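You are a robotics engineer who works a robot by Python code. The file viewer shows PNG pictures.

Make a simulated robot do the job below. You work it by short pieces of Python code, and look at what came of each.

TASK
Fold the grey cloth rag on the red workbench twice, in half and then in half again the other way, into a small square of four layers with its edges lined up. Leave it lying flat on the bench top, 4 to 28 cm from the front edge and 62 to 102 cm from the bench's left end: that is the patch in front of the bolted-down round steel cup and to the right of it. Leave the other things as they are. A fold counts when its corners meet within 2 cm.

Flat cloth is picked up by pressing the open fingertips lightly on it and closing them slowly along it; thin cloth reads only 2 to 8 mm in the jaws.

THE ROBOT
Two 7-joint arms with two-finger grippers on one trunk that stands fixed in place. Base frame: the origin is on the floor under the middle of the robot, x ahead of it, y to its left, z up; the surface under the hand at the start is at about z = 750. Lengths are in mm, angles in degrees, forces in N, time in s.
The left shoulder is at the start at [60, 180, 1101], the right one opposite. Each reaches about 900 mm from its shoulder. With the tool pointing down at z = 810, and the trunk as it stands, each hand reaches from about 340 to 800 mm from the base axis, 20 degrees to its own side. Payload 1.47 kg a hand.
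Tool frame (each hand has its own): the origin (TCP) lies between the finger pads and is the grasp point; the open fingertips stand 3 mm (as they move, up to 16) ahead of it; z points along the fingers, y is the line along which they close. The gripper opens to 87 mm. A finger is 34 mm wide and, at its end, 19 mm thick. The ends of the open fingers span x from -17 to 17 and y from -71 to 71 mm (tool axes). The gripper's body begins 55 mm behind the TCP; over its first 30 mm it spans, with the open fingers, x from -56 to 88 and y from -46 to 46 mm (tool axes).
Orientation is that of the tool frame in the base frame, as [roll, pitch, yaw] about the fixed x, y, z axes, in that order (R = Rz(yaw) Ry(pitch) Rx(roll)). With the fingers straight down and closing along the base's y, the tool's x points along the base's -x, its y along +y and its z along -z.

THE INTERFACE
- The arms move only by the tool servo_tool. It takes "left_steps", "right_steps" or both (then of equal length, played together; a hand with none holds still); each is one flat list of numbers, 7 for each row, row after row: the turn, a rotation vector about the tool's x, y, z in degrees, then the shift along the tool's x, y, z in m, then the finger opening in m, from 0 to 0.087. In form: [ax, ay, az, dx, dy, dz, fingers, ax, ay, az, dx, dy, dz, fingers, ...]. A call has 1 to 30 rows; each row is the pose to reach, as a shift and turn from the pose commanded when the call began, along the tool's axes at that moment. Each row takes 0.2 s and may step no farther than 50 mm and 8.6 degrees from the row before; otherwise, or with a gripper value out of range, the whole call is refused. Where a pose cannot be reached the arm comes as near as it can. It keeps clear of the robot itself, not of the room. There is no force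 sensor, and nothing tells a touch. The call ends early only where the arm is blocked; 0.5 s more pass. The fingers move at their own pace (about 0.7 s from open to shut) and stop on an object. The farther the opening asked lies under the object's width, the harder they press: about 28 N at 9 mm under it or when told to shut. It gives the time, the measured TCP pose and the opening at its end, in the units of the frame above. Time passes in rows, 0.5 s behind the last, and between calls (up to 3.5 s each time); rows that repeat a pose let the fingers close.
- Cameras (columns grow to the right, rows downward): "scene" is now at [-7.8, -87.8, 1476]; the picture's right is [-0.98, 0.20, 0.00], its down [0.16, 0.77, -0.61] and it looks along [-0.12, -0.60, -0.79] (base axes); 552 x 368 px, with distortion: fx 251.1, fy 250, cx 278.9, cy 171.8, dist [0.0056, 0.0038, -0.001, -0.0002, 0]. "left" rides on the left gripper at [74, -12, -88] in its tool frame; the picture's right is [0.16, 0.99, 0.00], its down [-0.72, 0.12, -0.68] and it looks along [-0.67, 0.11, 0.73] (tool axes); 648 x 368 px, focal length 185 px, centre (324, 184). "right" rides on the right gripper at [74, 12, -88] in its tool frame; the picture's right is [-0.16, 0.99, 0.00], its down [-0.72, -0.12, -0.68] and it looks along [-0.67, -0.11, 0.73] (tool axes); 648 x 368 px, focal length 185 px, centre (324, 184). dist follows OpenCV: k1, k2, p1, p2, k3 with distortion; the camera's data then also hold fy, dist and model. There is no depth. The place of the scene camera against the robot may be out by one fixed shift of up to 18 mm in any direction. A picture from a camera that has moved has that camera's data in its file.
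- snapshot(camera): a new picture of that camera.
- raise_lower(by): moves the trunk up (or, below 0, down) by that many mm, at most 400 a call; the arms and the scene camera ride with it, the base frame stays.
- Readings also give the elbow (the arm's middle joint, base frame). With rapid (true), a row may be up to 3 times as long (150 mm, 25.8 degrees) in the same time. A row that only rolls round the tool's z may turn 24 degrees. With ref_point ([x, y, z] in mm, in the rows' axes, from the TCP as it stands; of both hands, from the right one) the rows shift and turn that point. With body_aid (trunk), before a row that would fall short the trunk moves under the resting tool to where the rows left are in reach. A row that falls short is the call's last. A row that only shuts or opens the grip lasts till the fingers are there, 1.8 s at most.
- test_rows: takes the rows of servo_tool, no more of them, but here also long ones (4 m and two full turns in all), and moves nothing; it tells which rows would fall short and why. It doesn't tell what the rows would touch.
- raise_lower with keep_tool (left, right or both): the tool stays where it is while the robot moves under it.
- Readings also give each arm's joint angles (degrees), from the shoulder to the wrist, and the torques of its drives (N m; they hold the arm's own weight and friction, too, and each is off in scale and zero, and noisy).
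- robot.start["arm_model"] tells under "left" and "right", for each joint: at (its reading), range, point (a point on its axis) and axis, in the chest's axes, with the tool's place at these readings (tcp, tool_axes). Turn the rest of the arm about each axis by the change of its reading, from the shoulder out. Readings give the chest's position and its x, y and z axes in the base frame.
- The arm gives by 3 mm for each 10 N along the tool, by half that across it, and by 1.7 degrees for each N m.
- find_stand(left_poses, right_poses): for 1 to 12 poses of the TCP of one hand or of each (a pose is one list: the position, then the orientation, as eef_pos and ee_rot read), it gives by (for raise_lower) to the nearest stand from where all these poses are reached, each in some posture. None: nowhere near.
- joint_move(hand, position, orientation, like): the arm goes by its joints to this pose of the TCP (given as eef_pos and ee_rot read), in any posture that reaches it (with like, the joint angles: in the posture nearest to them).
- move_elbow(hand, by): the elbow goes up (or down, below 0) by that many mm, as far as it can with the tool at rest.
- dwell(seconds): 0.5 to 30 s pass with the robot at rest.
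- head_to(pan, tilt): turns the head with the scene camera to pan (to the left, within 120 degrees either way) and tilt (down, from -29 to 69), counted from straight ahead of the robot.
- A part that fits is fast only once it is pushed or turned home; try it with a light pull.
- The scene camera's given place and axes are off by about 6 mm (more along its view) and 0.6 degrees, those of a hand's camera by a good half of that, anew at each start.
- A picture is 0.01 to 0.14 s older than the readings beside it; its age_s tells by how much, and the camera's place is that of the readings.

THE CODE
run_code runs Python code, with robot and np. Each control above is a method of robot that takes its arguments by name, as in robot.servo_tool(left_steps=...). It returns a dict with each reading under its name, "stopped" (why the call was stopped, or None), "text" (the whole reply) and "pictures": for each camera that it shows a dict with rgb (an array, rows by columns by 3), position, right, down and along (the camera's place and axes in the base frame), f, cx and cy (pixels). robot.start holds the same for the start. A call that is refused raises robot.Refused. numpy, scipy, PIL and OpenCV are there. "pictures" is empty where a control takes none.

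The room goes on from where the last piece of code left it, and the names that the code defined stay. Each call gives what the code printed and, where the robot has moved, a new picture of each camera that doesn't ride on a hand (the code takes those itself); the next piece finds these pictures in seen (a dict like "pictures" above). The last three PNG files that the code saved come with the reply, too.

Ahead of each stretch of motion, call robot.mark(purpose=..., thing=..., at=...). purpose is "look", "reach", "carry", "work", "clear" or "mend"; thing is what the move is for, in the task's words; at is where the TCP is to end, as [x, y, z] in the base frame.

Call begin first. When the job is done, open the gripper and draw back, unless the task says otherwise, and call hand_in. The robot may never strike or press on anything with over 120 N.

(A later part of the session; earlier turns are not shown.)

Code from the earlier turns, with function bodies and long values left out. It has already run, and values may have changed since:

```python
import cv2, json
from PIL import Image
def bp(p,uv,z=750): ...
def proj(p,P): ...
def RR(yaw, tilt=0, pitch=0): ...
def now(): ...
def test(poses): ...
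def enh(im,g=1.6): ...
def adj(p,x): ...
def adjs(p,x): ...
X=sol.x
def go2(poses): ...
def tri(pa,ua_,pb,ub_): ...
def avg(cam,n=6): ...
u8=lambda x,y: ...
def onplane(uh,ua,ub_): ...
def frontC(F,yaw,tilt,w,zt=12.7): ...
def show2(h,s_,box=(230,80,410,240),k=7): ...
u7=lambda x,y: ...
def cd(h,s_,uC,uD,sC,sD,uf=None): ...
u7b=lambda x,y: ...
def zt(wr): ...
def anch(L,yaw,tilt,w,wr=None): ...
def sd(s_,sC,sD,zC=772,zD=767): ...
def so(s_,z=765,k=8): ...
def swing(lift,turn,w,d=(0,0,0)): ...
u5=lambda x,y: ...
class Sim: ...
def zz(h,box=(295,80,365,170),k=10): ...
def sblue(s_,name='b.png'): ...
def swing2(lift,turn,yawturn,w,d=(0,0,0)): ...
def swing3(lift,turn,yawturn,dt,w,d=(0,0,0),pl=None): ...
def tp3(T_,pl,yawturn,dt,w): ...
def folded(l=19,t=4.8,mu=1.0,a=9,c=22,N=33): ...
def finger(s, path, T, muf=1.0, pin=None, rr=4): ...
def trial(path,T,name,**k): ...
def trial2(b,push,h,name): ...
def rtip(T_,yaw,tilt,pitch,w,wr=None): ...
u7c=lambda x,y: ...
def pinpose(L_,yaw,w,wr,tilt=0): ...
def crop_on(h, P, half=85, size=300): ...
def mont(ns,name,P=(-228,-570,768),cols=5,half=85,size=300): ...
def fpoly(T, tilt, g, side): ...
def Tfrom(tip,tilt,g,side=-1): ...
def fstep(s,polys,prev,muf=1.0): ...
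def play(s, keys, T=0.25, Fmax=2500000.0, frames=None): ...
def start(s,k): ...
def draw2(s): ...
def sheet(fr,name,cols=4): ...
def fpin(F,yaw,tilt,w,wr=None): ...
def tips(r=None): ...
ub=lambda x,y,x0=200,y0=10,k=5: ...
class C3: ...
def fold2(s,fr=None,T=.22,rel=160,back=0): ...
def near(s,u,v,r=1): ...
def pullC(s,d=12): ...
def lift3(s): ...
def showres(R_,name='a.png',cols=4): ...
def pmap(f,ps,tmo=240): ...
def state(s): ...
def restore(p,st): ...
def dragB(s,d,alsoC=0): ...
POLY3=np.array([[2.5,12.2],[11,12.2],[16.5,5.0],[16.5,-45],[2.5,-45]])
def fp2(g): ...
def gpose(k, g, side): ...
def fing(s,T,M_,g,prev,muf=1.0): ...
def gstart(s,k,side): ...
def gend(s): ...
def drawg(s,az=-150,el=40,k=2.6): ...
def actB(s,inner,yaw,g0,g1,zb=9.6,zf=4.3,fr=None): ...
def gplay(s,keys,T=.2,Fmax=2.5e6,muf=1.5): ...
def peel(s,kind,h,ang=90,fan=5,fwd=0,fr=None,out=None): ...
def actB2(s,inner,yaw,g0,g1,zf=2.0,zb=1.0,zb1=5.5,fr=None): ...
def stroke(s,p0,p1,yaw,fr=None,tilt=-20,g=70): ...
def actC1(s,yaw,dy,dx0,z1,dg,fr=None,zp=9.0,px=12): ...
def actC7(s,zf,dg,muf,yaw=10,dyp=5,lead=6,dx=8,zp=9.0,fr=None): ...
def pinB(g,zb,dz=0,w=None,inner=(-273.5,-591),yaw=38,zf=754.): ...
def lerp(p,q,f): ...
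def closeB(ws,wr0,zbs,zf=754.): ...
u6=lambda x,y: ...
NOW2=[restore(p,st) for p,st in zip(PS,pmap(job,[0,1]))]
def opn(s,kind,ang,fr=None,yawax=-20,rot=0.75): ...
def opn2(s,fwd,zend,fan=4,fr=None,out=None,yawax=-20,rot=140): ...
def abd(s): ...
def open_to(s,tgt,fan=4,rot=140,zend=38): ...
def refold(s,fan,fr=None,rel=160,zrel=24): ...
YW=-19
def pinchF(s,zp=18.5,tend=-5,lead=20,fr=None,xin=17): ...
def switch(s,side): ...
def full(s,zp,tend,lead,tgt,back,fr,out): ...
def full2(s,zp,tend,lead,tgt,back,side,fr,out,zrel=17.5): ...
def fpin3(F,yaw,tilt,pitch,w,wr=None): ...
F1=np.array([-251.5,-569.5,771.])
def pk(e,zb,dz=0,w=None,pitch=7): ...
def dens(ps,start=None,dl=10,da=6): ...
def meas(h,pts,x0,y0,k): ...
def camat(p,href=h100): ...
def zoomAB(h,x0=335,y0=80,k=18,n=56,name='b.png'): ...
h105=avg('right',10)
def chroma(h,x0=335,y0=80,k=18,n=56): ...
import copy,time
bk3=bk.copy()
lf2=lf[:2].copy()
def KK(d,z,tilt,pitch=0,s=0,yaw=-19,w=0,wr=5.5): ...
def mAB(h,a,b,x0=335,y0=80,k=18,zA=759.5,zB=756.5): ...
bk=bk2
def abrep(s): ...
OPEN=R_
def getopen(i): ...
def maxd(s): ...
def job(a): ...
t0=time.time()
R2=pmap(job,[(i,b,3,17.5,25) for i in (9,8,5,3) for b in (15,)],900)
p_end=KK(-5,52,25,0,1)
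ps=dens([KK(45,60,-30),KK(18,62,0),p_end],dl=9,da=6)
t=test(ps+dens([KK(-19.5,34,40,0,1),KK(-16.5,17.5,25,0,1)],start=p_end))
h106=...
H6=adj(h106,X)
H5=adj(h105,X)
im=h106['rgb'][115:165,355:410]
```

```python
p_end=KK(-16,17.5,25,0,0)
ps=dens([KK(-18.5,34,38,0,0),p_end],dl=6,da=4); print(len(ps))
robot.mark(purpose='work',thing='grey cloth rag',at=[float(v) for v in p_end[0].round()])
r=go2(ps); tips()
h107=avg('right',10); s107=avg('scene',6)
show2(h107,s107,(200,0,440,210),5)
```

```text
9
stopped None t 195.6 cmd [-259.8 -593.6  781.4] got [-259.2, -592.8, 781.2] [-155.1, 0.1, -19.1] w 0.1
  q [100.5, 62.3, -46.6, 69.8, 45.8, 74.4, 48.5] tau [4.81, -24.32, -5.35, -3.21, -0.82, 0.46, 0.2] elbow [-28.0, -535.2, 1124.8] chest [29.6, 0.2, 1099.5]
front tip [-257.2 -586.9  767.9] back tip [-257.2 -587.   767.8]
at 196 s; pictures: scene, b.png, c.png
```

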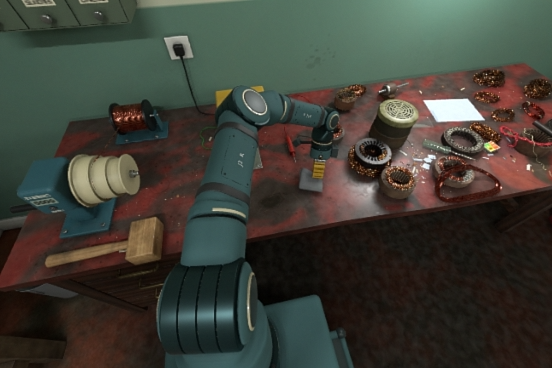

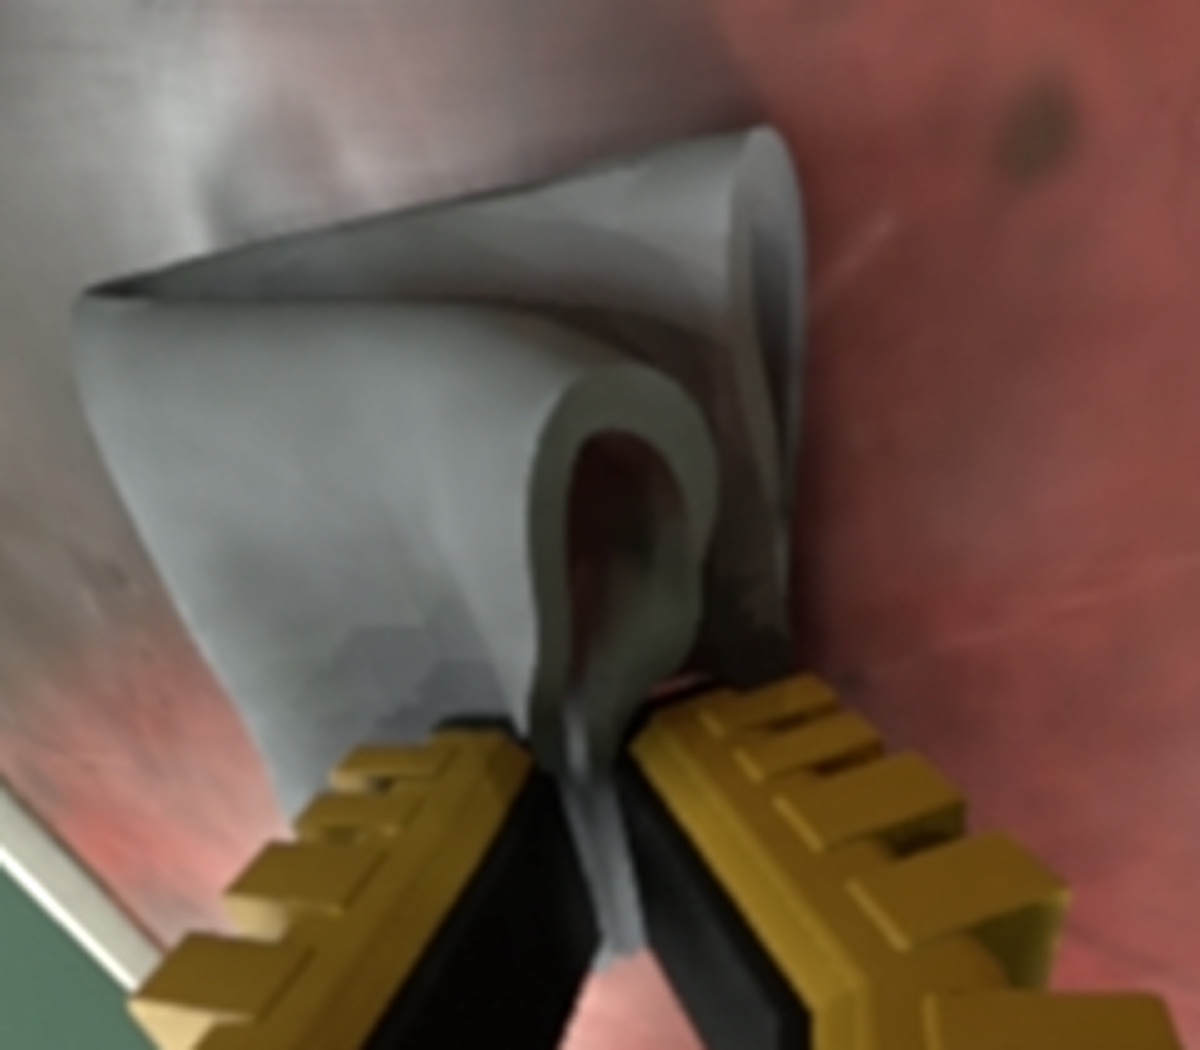

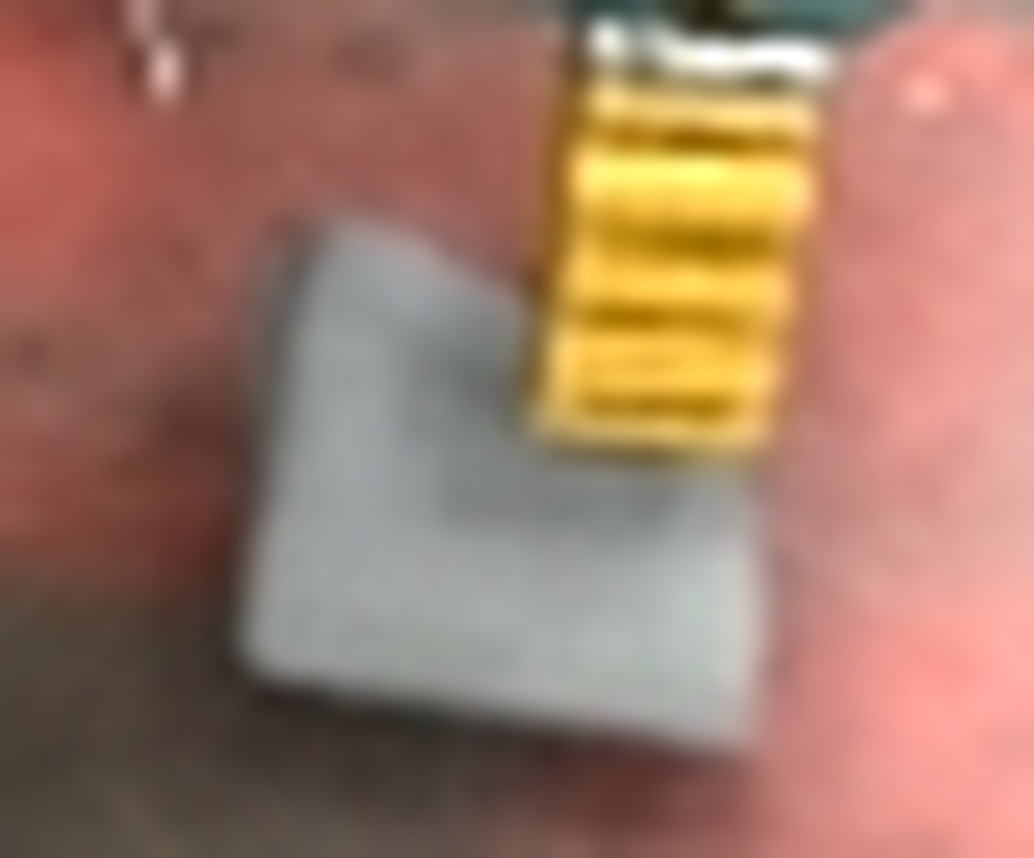

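```python
F2=F1+16*bk3; F2[2]=769.0
gs=[6.6,10,15,21,28,36,45,54]; tl=[23,20,15.5,11.5,8.5,6.5,5,4]
pp=[fpin3(F2,-19,t_,0,max(g/1.2-1.3,0),g/1.2) for g,t_ in zip(gs,tl)]
ws=[p[2] for p in pp]
ps=[(pp[i][0],pp[i][1],ws[min(i+1,len(ws)-1)]) for i in range(len(pp))]
for p in ps: print(p[0].round(1),round(p[2],1))
robot.mark(purpose='clear',thing='grey cloth rag',at=[float(v) for v in ps[-1][0].round()])
r=go2(ps); tips()
h108=avg('right',10); s108=avg('scene',6)
show2(h108,s108,(200,0,440,210),5)
```

```text
[-259.6 -593.1  781.8] 7.0
[-260.  -594.1  781.9] 11.2
[-260.4 -595.4  782.2] 16.2
[-261.1 -597.4  782.5] 22.0
[-262.  -599.9  782.7] 28.7
[-263.1 -603.2  782.7] 36.2
[-264.4 -607.1  782.3] 43.7
[-265.8 -611.   781.6] 43.7
stopped None t 197.8 cmd [-265.8 -611.   781.6] got [-265.4, -610.5, 780.6] [-176.1, 0.0, -19.1] w 45.6
  q [99.8, 53.7, -41.9, 85.1, 59.2, 51.9, 35.1] tau [4.82, -22.99, -4.61, -3.72, -0.34, 0.0, 0.13] elbow [-18.4, -527.7, 1177.8] chest [29.6, 0.2, 1099.5]
front tip [-256.1 -583.8  768.1] back tip [-274.  -635.4  764.4]
at 198 s; pictures: scene, b.png, c.png
```

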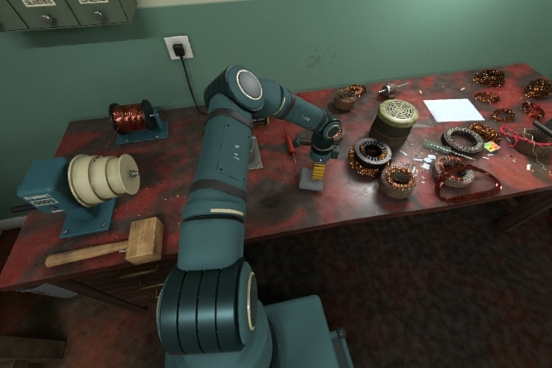

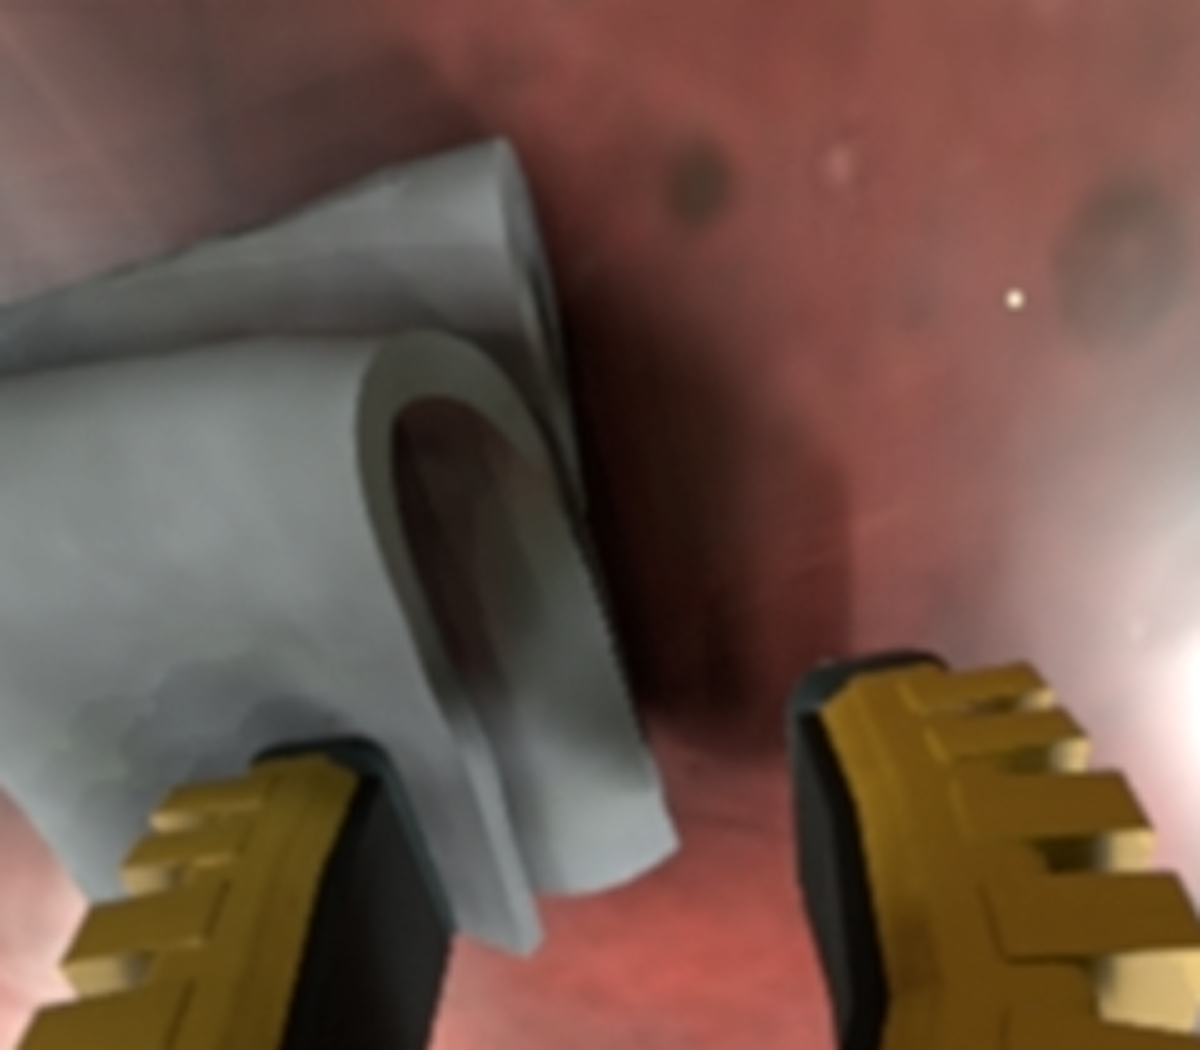

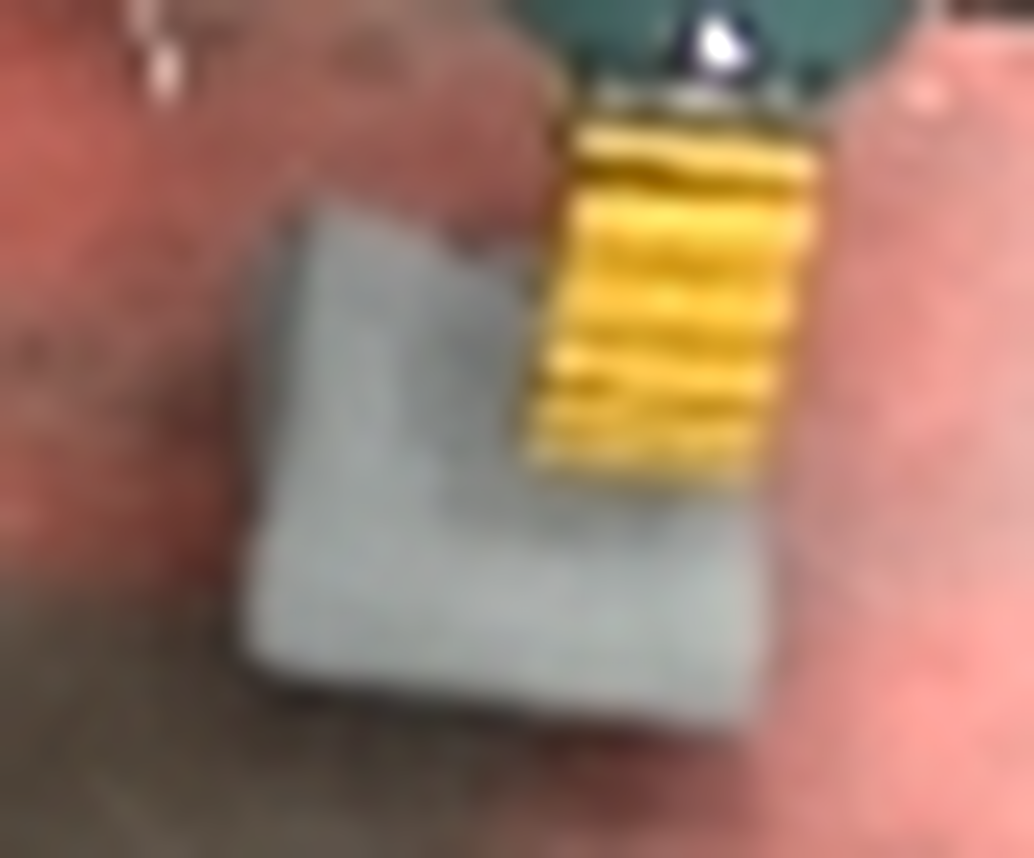

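```python
H8=adj(h108,X); print(np.round(H8['position'],1))
for z in (763,766,769): print('D',bp(H8,[ub(679,846,200,0,5)],z)[0].round(1))
for z in (773,776,779,782): print('C',bp(H8,[ub(528,953,200,0,5),ub(541,937,200,0,5)],z).round(1).tolist())
print('A,B proj',((proj(H8,np.array([[-273.7,-607.9,760.5],[-284,-593.5,756.5]]))-[200,0]+.5)*5).round())
print('back-left',bp(H8,[ub(503,138,200,0,5)],765).round(1))
im=h108['rgb'][120:205,275:360]
Image.fromarray(cv2.resize(enh(im,1.5),None,fx=13,fy=13,interpolation=cv2.INTER_CUBIC)).save('b.png')
Image.fromarray(cv2.resize(h108['rgb'],None,fx=2,fy=2,interpolation=cv2.INTER_CUBIC)).save('a.png')
```

```text
[-205.7 -649.2  867.7]
D [-281.6 -611.4  763. ]
D [-279.4 -612.5  766. ]
D [-277.2 -613.6  769. ]
C [[-283.3, -586.1, 773.0], [-281.2, -589.6, 773.0]]
C [[-280.8, -588.1, 776.0], [-278.8, -591.5, 776.0]]
C [[-278.3, -590.1, 779.0], [-276.4, -593.3, 779.0]]
C [[-275.9, -592.1, 782.0], [-274.0, -595.2, 782.0]]
A,B proj [[634. 805.]
 [585. 869.]]
back-left [[-203.6 -631.8  765. ]]
at 198 s; pictures: b.png, a.png
```

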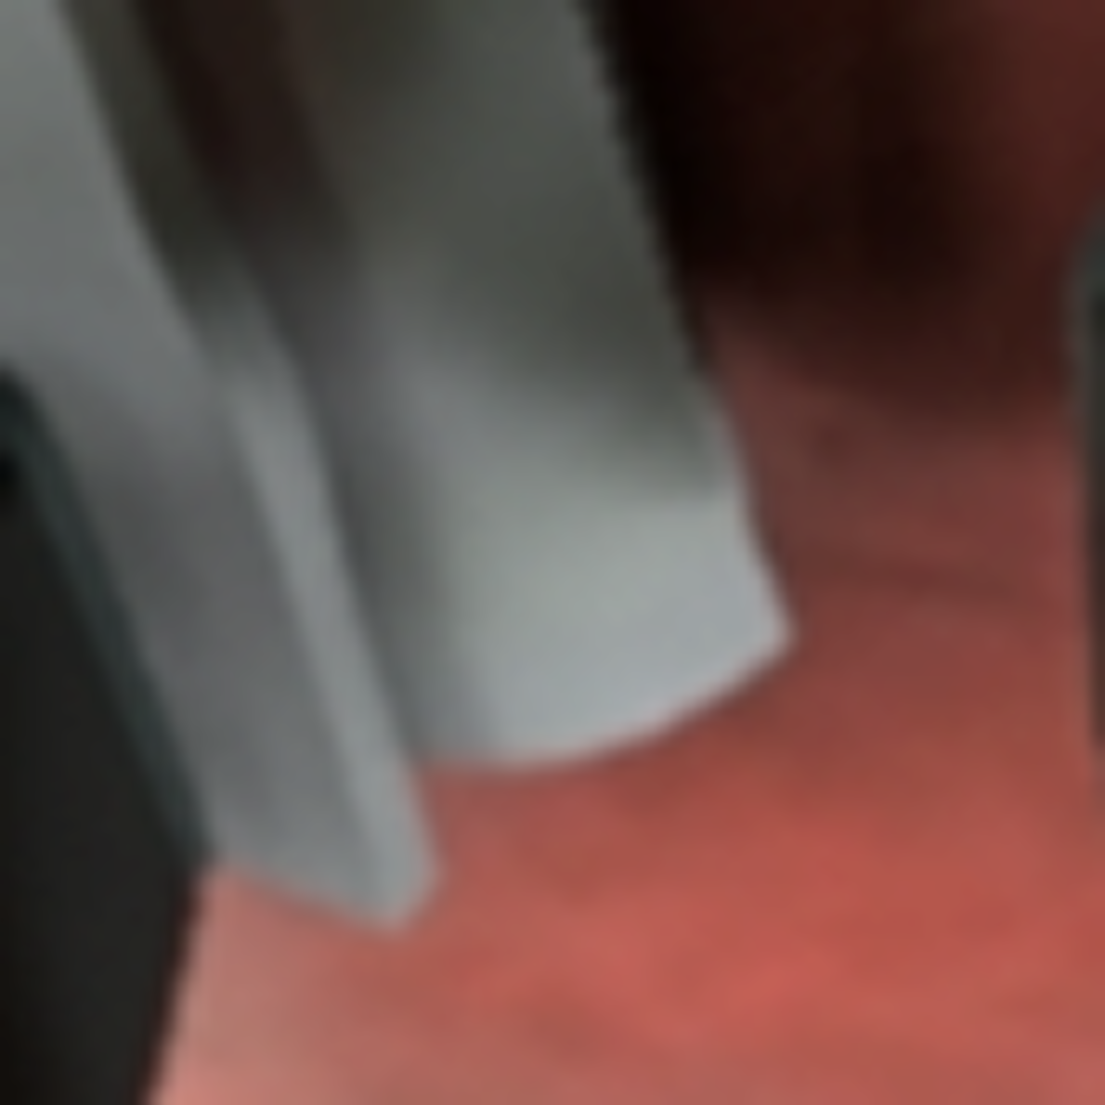

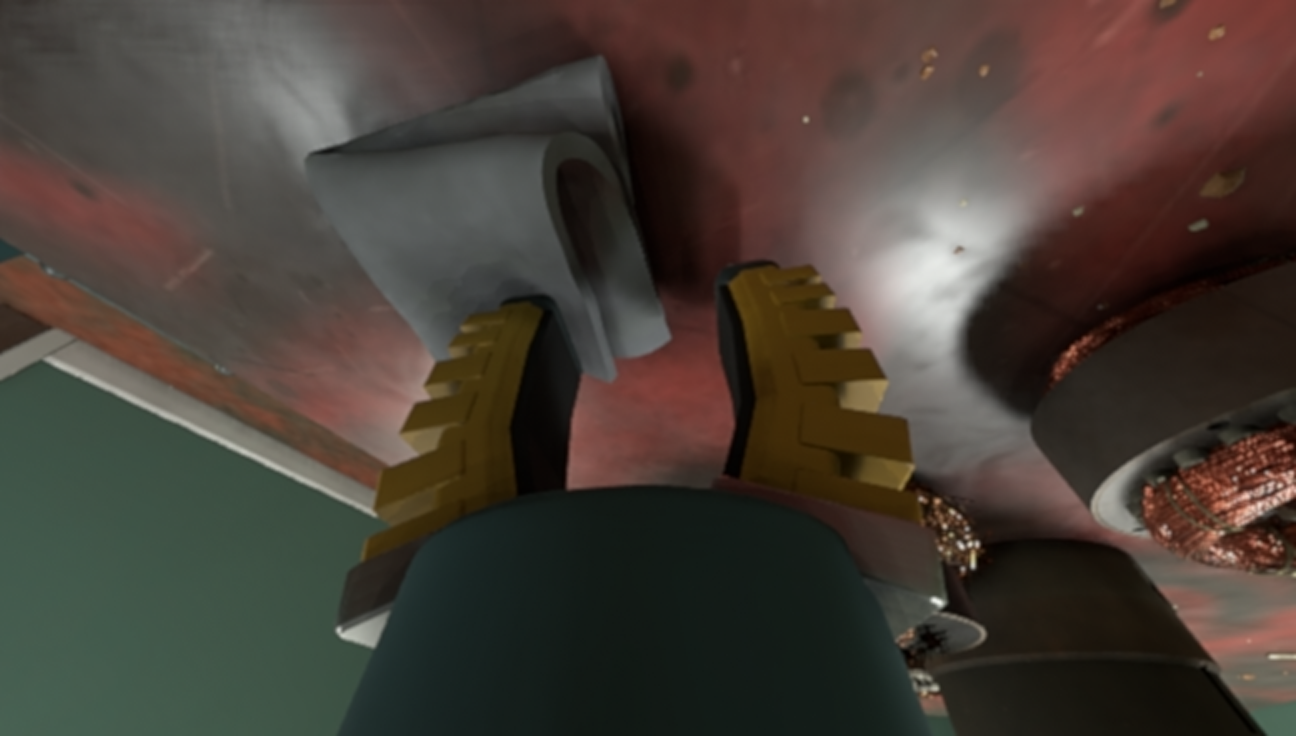

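```python
P,R,w=now()
V=(np.array([-280,-598,812.]),RR(4,2),50)
ps=[(P+[0,0,3],R,w),(P+[0,0,8],R,w),(P+[0,0,17],R,w)]
ps+=dens([V],start=ps[-1],dl=15,da=8)
robot.mark(purpose='clear',thing='grey cloth rag',at=[-280,-598,812])
r=go2(ps); tips()
h109=avg('right',12); s109=avg('scene',8)
show2(h109,s109,(210,20,410,200),6)
```

```text
stopped None t 199.7 cmd [-280. -598.  812.] got [-279.6, -596.0, 811.9] [-178.0, 0.1, 4.1] w 54.3
  q [103.0, 48.0, -38.7, 89.3, 55.9, 48.4, 9.9] tau [5.21, -22.88, -4.98, -3.62, -0.38, -0.01, 0.15] elbow [-27.6, -514.4, 1214.0] chest [29.5, 0.3, 1099.5]
front tip [-282.  -563.1  800.1] back tip [-277.3 -628.   797.8]
at 200 s; pictures: scene, b.png, c.png
```

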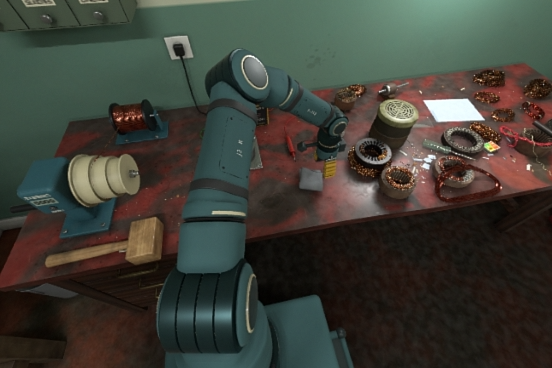

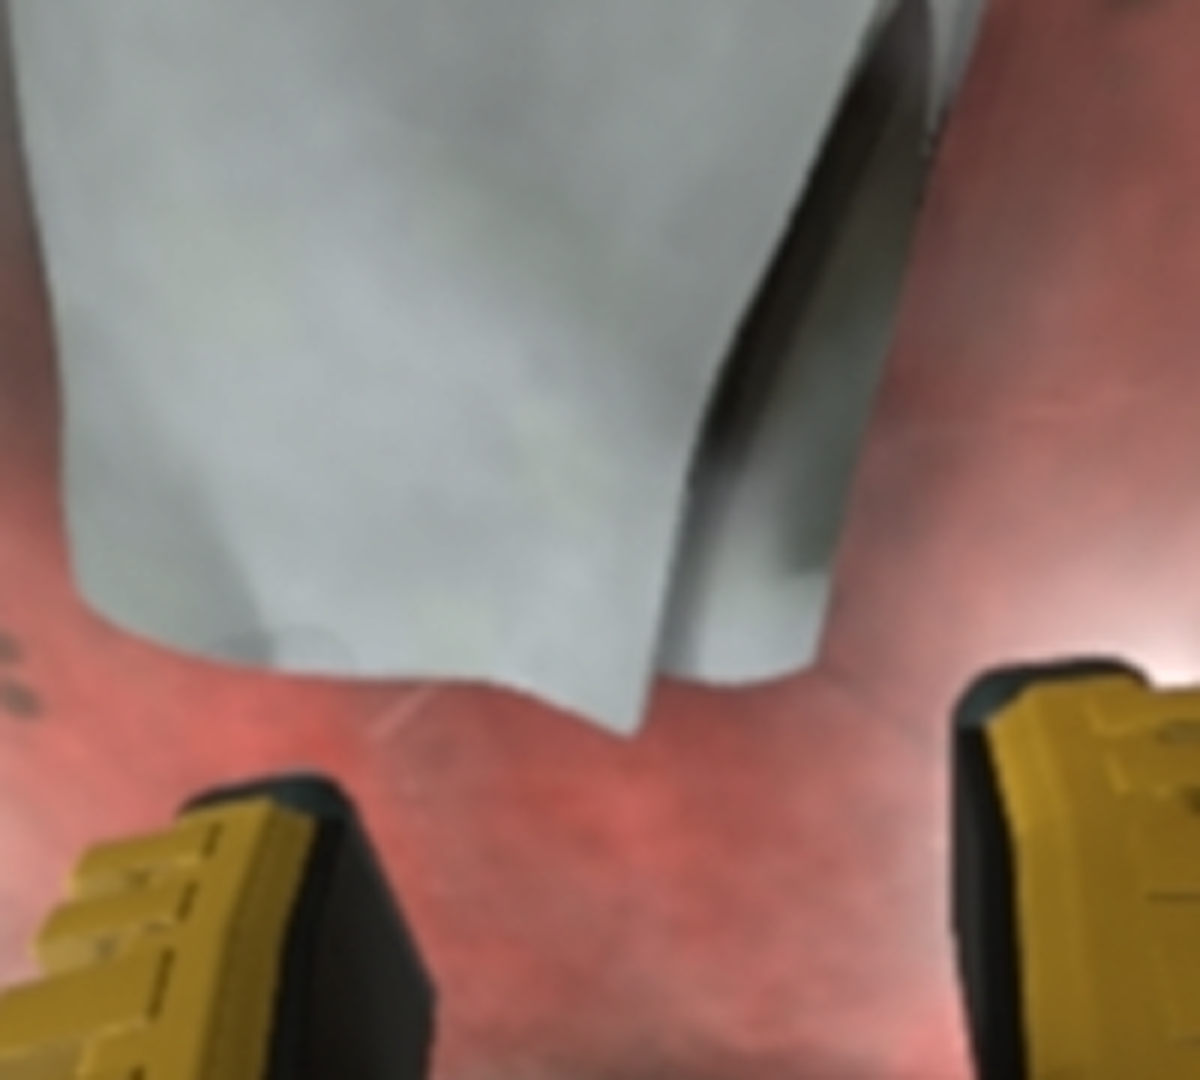

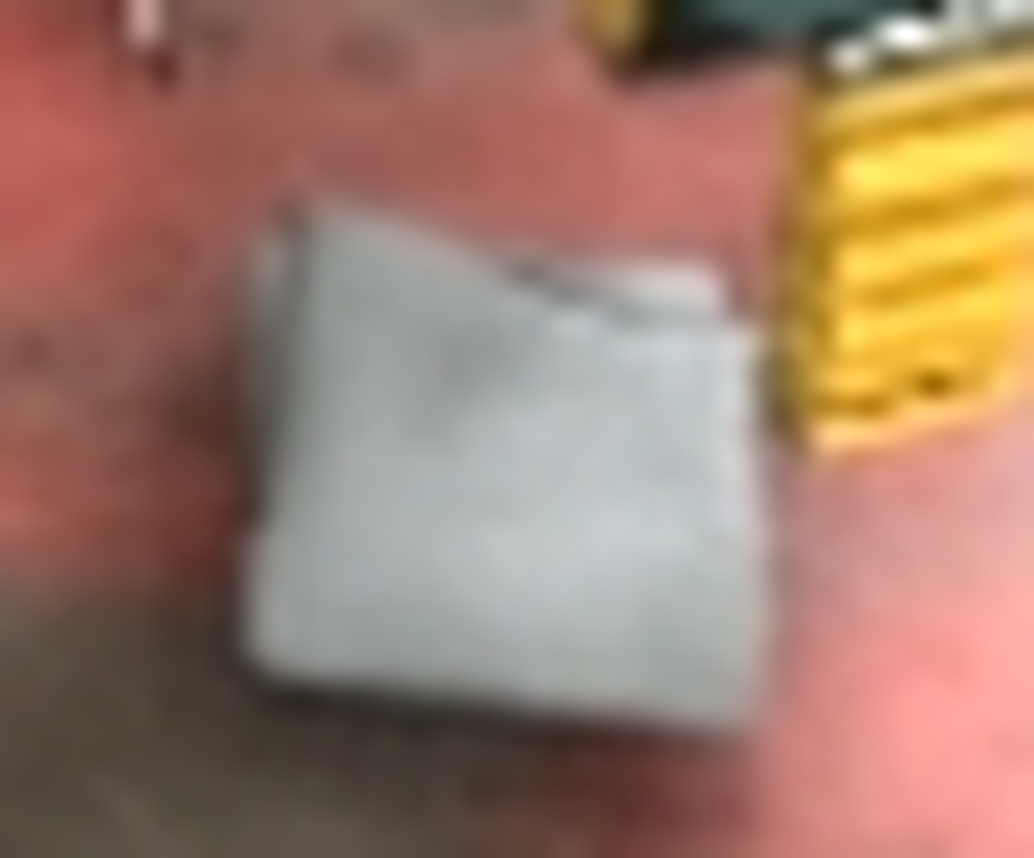

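```python
H9=adj(h109,X); S9=adjs(s109,X[7:13]); print(np.round(H9['position'],1))
uD=ub(818,668,210,20,6); uC=ub(636,742,210,20,6)
for z in (763,766,769): print('D',bp(H9,[uD],z)[0].round(1))
for z in (773,776,779,782): print('C',bp(H9,[uC],z)[0].round(1))
print('tri D',tri(H9,uD,S9,ub(722,262,288,158,22)),'tri D h8',tri(H9,uD,H8,ub(679,846,200,0,5)))
print('tri C',tri(H9,uC,S9,ub(762,328,288,158,22)))
print('A,B proj',((proj(H9,np.array([[-273.7,-607.9,760.5],[-284,-593.5,756.5]]))-[210,20]+.5)*6).round())
Image.fromarray(cv2.resize(enh(h109['rgb'],1.2),None,fx=2,fy=2,interpolation=cv2.INTER_CUBIC)).save('a.png')
im=h109['rgb'][95:160,290:365]
Image.fromarray(cv2.resize(enh(im,1.3),None,fx=15,fy=15,interpolation=cv2.INTER_CUBIC)).save('b.png')
```

```text
[-209.8 -606.4  897.3]
D [-280.5 -614.8  763. ]
D [-278.9 -614.7  766. ]
D [-277.4 -614.5  769. ]
C [-284. -591.  773.]
C [-282.2 -591.4  776. ]
C [-280.4 -591.7  779. ]
C [-278.6 -592.1  782. ]
tri D (array([-281.46, -614.99,  762.02]), np.float64(0.7613272508166539)) tri D h8 (array([-276.21, -614.27,  770.76]), np.float64(0.42955459119450456))
tri C (array([-280.21, -591.16,  776.3 ]), np.float64(3.1807178272286816))
A,B proj [[763. 614.]
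 [661. 679.]]
at 200 s; pictures: a.png, b.png
```

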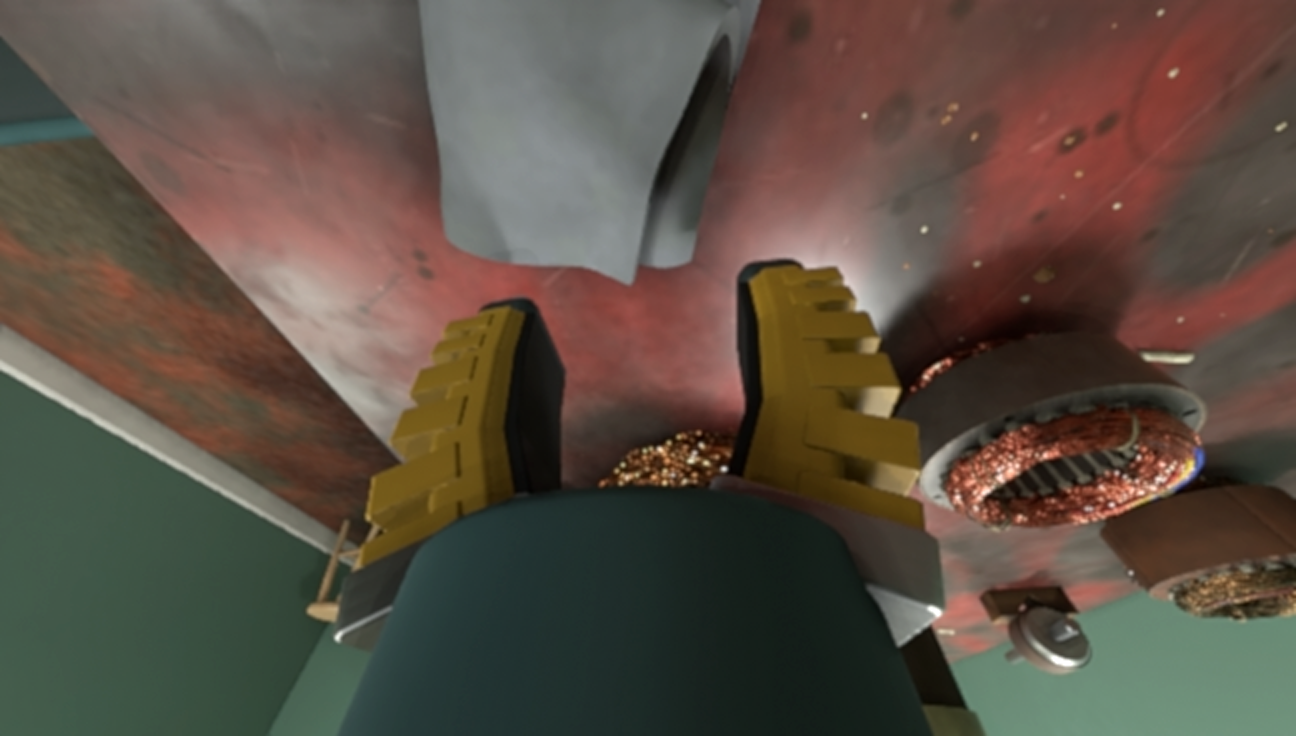

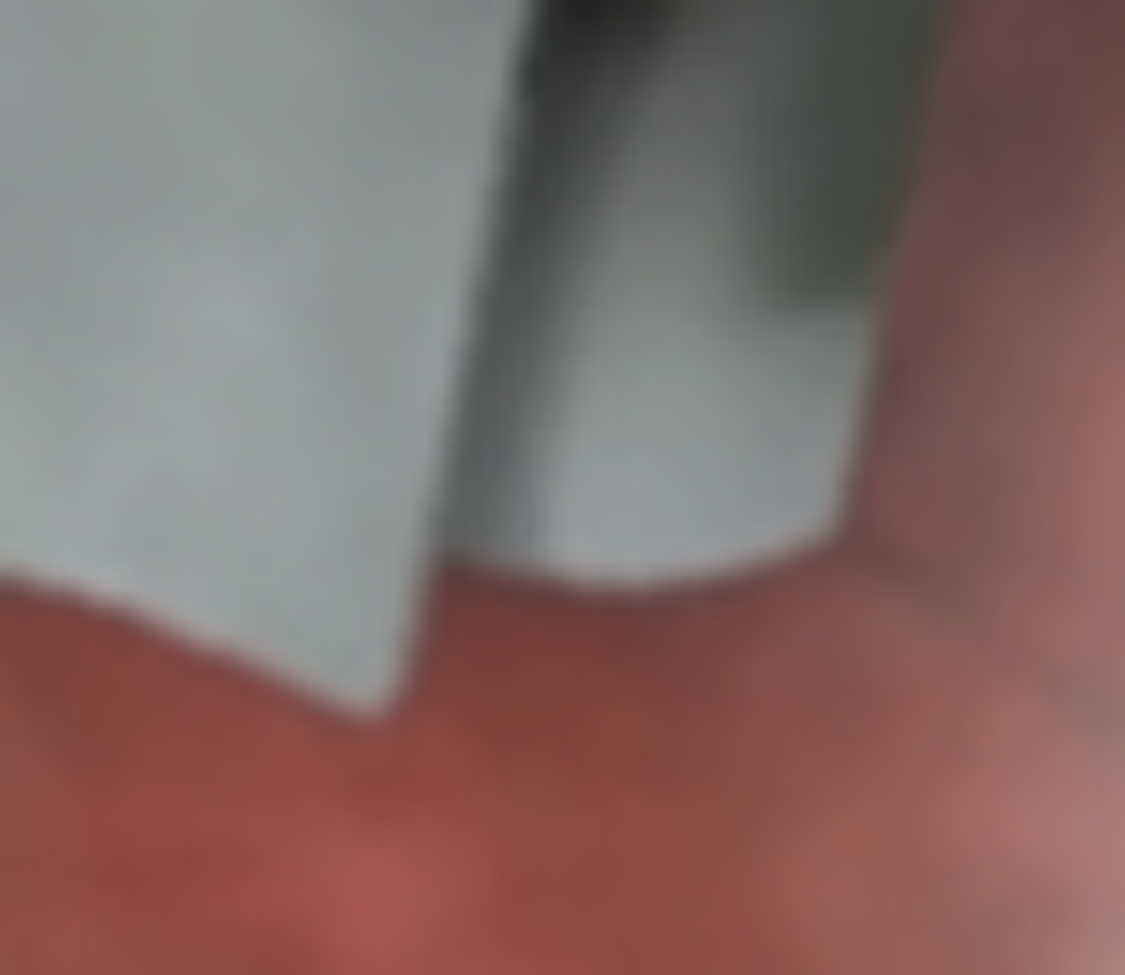

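```python
TG=dict(B=np.array([-284,-593.5]),A=np.array([-273.7,-607.9]),D=np.array([-279,-614.7]),C=np.array([-281.5,-591.5]))
def fromst(i,st):
    s=copy.deepcopy(NOW2[OPEN[i][4][0]]); s.__dict__.update(copy.deepcopy(st))
    if hasattr(s,'ci'): del s.ci
    s.it=0; s.ext=None; s.prev=None; s.cl=[]; return s
def fitstate(s,TG,n=4):
    I=s.I; idx=dict(B=I[0,0],A=I[-1,0],D=I[-1,-1],C=I[0,-1])
    off=np.mean([TG[k]-s.x[idx[k],:2] for k in TG],0); s.x[:,:2]+=off
    bias={k:np.zeros(2) for k in TG}
    for it in range(n):
        st0={k:s.x[idx[k]].copy() for k in TG}; N=int(.25/s.dt)
        for i in range(N+int(.1/s.dt)):
            f=min(1,(i+1)/N); E=np.zeros_like(s.x)
            for k in TG:
                tg=st0[k][:2]+(TG[k]+bias[k]-st0[k][:2])*f; E[idx[k],:2]=np.clip(1e5*(tg-s.x[idx[k],:2])-100*s.v[idx[k],:2],-3e5,3e5)
            s.ext=E; s.step()
        for i in range(int(.1/s.dt)): s.ext=E*(1-(i+1)/int(.1/s.dt)); s.step()
        s.ext=None; s.run(.2)
        err={k:TG[k]-s.x[idx[k],:2] for k in TG}
        if max(np.linalg.norm(e) for e in err.values())<1.0: break
        for k in TG: bias[k]=np.clip(bias[k]+0.7*err[k],-5,5)
    return s
def job(a):
    s=fromst((9,8,5,3)[a],R2[a][2]); o=[str(a)+' '+s.rep()]; fitstate(s,TG); o.append('  '+s.rep()+str({k:v.round(1).tolist() for k,v in s.cor().items()})); return o,[s.draw(),s.draw(-190,10)],state(s)
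R3=pmap(job,[0,1,2,3],900); showres([(r[0],r[1]) for r in R3])
FIT=[fromst((9,8,5,3)[a],R3[a][2]) for a in range(4)]
def overlay(s,H,box,k,g=1.3):
    x0,y0,x1,y1=box; im=cv2.resize(enh(H['rgb'][y0:y1,x0:x1],g),None,fx=k,fy=k,interpolation=cv2.INTER_CUBIC); I=s.I
    for line,col in ((I[0,:],(255,0,0)),(I[-1,:],(0,0,255)),(I[:,0],(255,0,255)),(I[:,-1],(255,255,0)),(I[:,6],(0,255,255)),(I[6,:],(0,255,0))):
        uv=(proj(H,s.x[line]+[0,0,751.5])-[x0,y0]+.5)*k; cv2.polylines(im,[uv.astype(np.int32)],False,col,1,cv2.LINE_AA)
    return im
Image.fromarray(np.hstack([overlay(FIT[a],H9,(200,0,400,170),4) for a in (0,3)])).save('b.png')
Image.fromarray(np.hstack([overlay(FIT[a],S9,(288,158,335,197),17,1.6) for a in (0,3)])).save('c.png')
```

```text
0 A-B(5,-15)=15.6 D-C(5,-18)=18.3 C-B(8,4)=9.4 D-A(8,1)=8.6 top 45
  A-B(3,-18)=18.0 D-C(7,-21)=21.8 C-B(3,5)=6.3 D-A(7,2)=6.9 top 44{'B': [-285.1, -595.4, 2.8], 'A': [-281.8, -613.0, 7.0], 'D': [-275.3, -610.8, 14.4], 'C': [-281.8, -590.0, 19.4]}
1 A-B(5,-16)=16.4 D-C(6,-18)=18.7 C-B(8,4)=9.3 D-A(9,1)=9.0 top 46
  A-B(4,-17)=17.4 D-C(7,-21)=21.9 C-B(5,6)=7.4 D-A(8,2)=8.1 top 45{'B': [-285.2, -595.2, 2.8], 'A': [-281.6, -612.2, 6.3], 'D': [-273.7, -610.3, 14.6], 'C': [-280.5, -589.4, 19.3]}
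2 A-B(5,-14)=15.2 D-C(8,-27)=28.0 C-B(3,13)=13.5 D-A(6,0)=5.6 top 45
  A-B(7,-19)=20.6 D-C(7,-25)=26.5 C-B(4,7)=8.1 D-A(4,1)=3.8 top 45{'B': [-284.6, -596.6, 2.8], 'A': [-277.2, -615.8, 8.3], 'D': [-273.5, -614.8, 14.7], 'C': [-281.0, -589.4, 19.4]}
3 A-B(4,-13)=13.1 D-C(3,-22)=22.3 C-B(3,4)=5.1 D-A(2,-5)=5.7 top 46
  A-B(5,-13)=14.3 D-C(3,-23)=23.7 C-B(3,5)=5.7 D-A(1,-5)=5.0 top 47{'B': [-283.4, -594.6, 2.8], 'A': [-278.3, -608.0, 8.1], 'D': [-277.5, -613.0, 13.6], 'C': [-280.9, -589.5, 19.4]}
at 200 s; pictures: a.png, b.png, c.png
```

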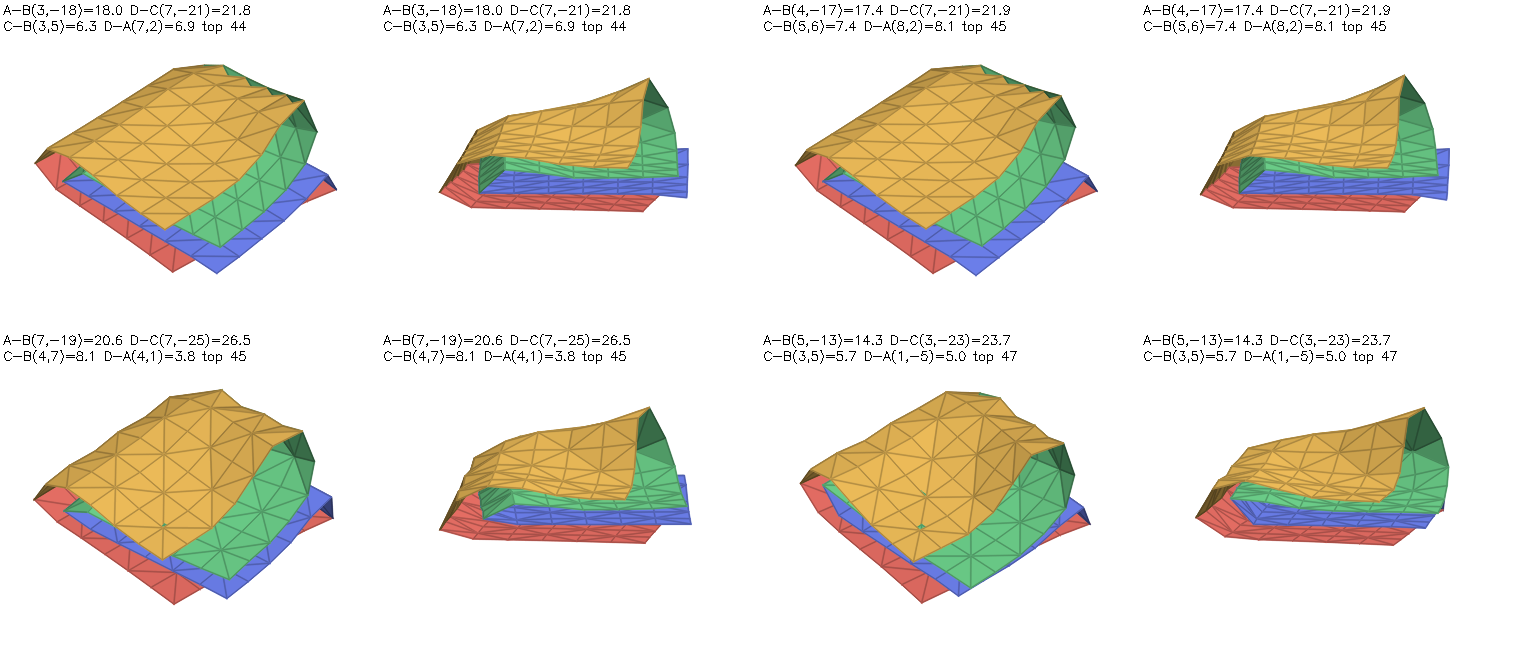

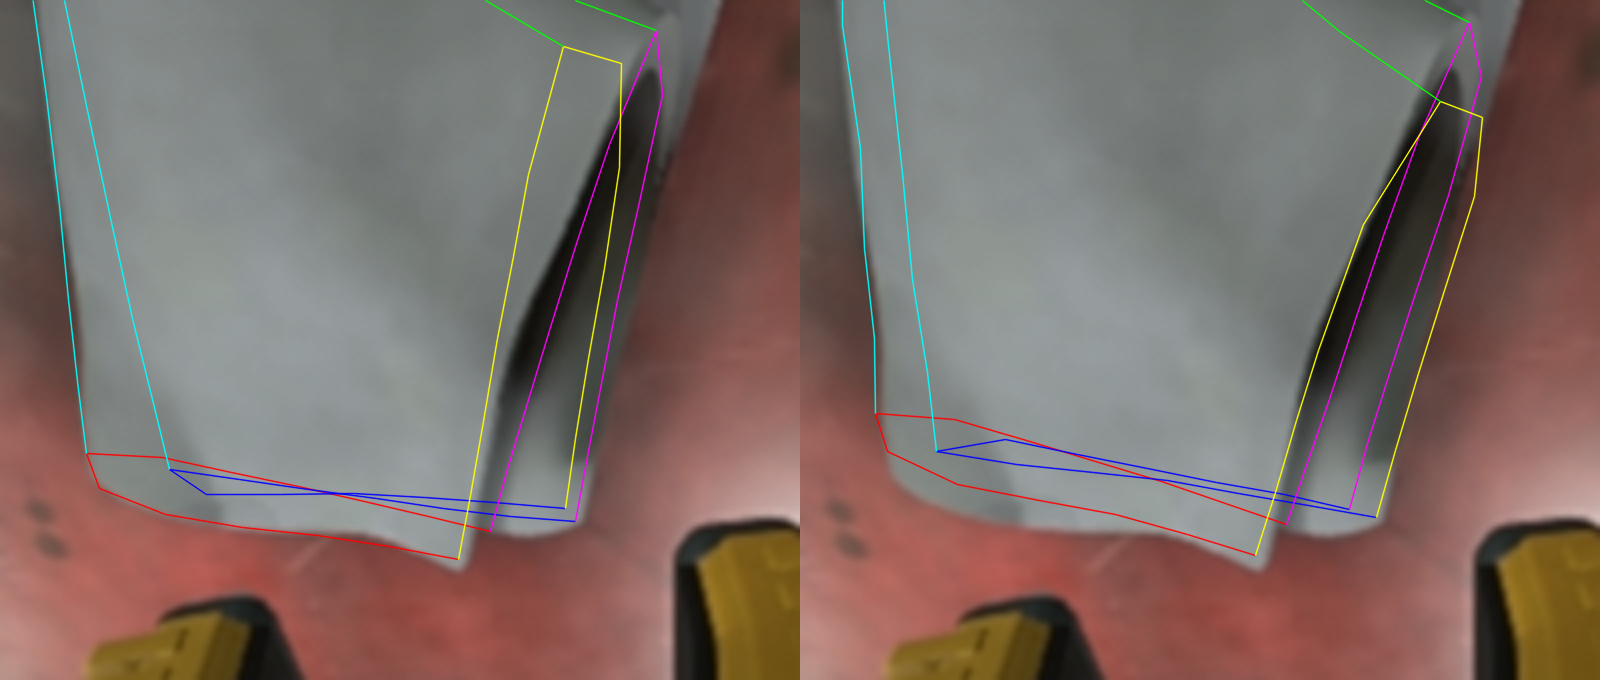

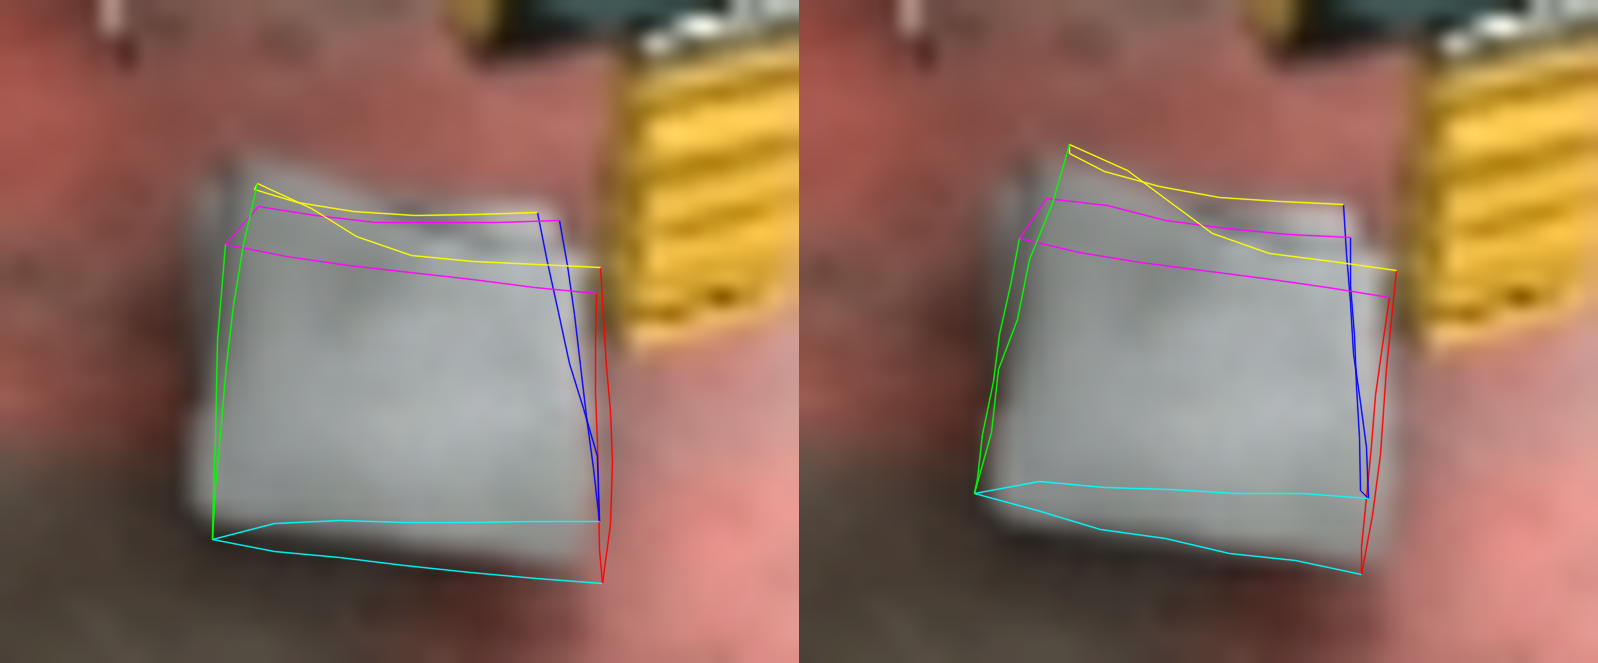

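```python
print(POLY3)
def job(a):
    i,zf,dg,muf,lead=a
    s=copy.deepcopy(FIT[i]); fr=[]; actC7(s,zf,dg,muf,yaw=-5,lead=lead,fr=fr); return [str(a)+' '+s.rep()+' '+maxd(s)],fr[:1]
t0=time.time(); R4=pmap(job,[(i,zf,dg,1.5,6) for i in (0,2,3) for zf in (18,20) for dg in (10,16)],900); print(time.time()-t0); showres(R4)
```

```text
[[  2.5  12.2]
 [ 11.   12.2]
 [ 16.5   5. ]
 [ 16.5 -45. ]
 [  2.5 -45. ]]
52.432868242263794
(0, 18, 10, 1.5, 6) A-B(3,-17)=17.6 D-C(5,-17)=18.2 C-B(5,3)=5.3 D-A(6,2)=6.8 top 43 max 19.9 3D 23.6
(0, 18, 16, 1.5, 6) A-B(3,-17)=17.2 D-C(5,-17)=17.9 C-B(5,3)=5.6 D-A(6,3)=6.9 top 43 max 19.9 3D 23.7
(0, 20, 10, 1.5, 6) A-B(3,-17)=17.6 D-C(5,-18)=18.7 C-B(4,3)=5.4 D-A(6,2)=6.8 top 43 max 20.3 3D 24.0
(0, 20, 16, 1.5, 6) A-B(3,-17)=17.5 D-C(4,-16)=16.7 C-B(5,1)=5.0 D-A(6,2)=6.7 top 42 max 18.1 3D 22.2
(2, 18, 10, 1.5, 6) A-B(7,-19)=20.4 D-C(5,-20)=20.8 C-B(6,2)=6.2 D-A(4,1)=3.8 top 44 max 21.2 3D 24.4
(2, 18, 16, 1.5, 6) A-B(7,-19)=20.3 D-C(4,-18)=18.4 C-B(7,-0)=6.6 D-A(3,1)=3.5 top 44 max 21.1 3D 23.7
(2, 20, 10, 1.5, 6) A-B(7,-19)=20.3 D-C(6,-20)=20.8 C-B(5,2)=5.8 D-A(4,1)=3.8 top 44 max 21.1 3D 24.3
(2, 20, 16, 1.5, 6) A-B(7,-18)=19.7 D-C(4,-19)=19.0 C-B(6,1)=6.3 D-A(4,1)=3.8 top 43 max 20.3 3D 23.1
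(3, 18, 10, 1.5, 6) A-B(5,-13)=14.1 D-C(3,-23)=23.3 C-B(3,6)=6.6 D-A(1,-4)=4.0 top 47 max 23.3 3D 24.0
(3, 18, 16, 1.5, 6) A-B(4,-13)=14.2 D-C(3,-24)=24.3 C-B(3,7)=7.7 D-A(2,-4)=4.1 top 46 max 24.3 3D 24.9
(3, 20, 10, 1.5, 6) A-B(5,-13)=14.1 D-C(3,-23)=23.2 C-B(3,5)=6.0 D-A(1,-4)=4.4 top 46 max 23.2 3D 23.9
(3, 20, 16, 1.5, 6) A-B(4,-13)=14.0 D-C(3,-26)=26.0 C-B(2,10)=10.3 D-A(2,-2)=2.9 top 46 max 26.0 3D 26.6
at 200 s; pictures: a.png
```

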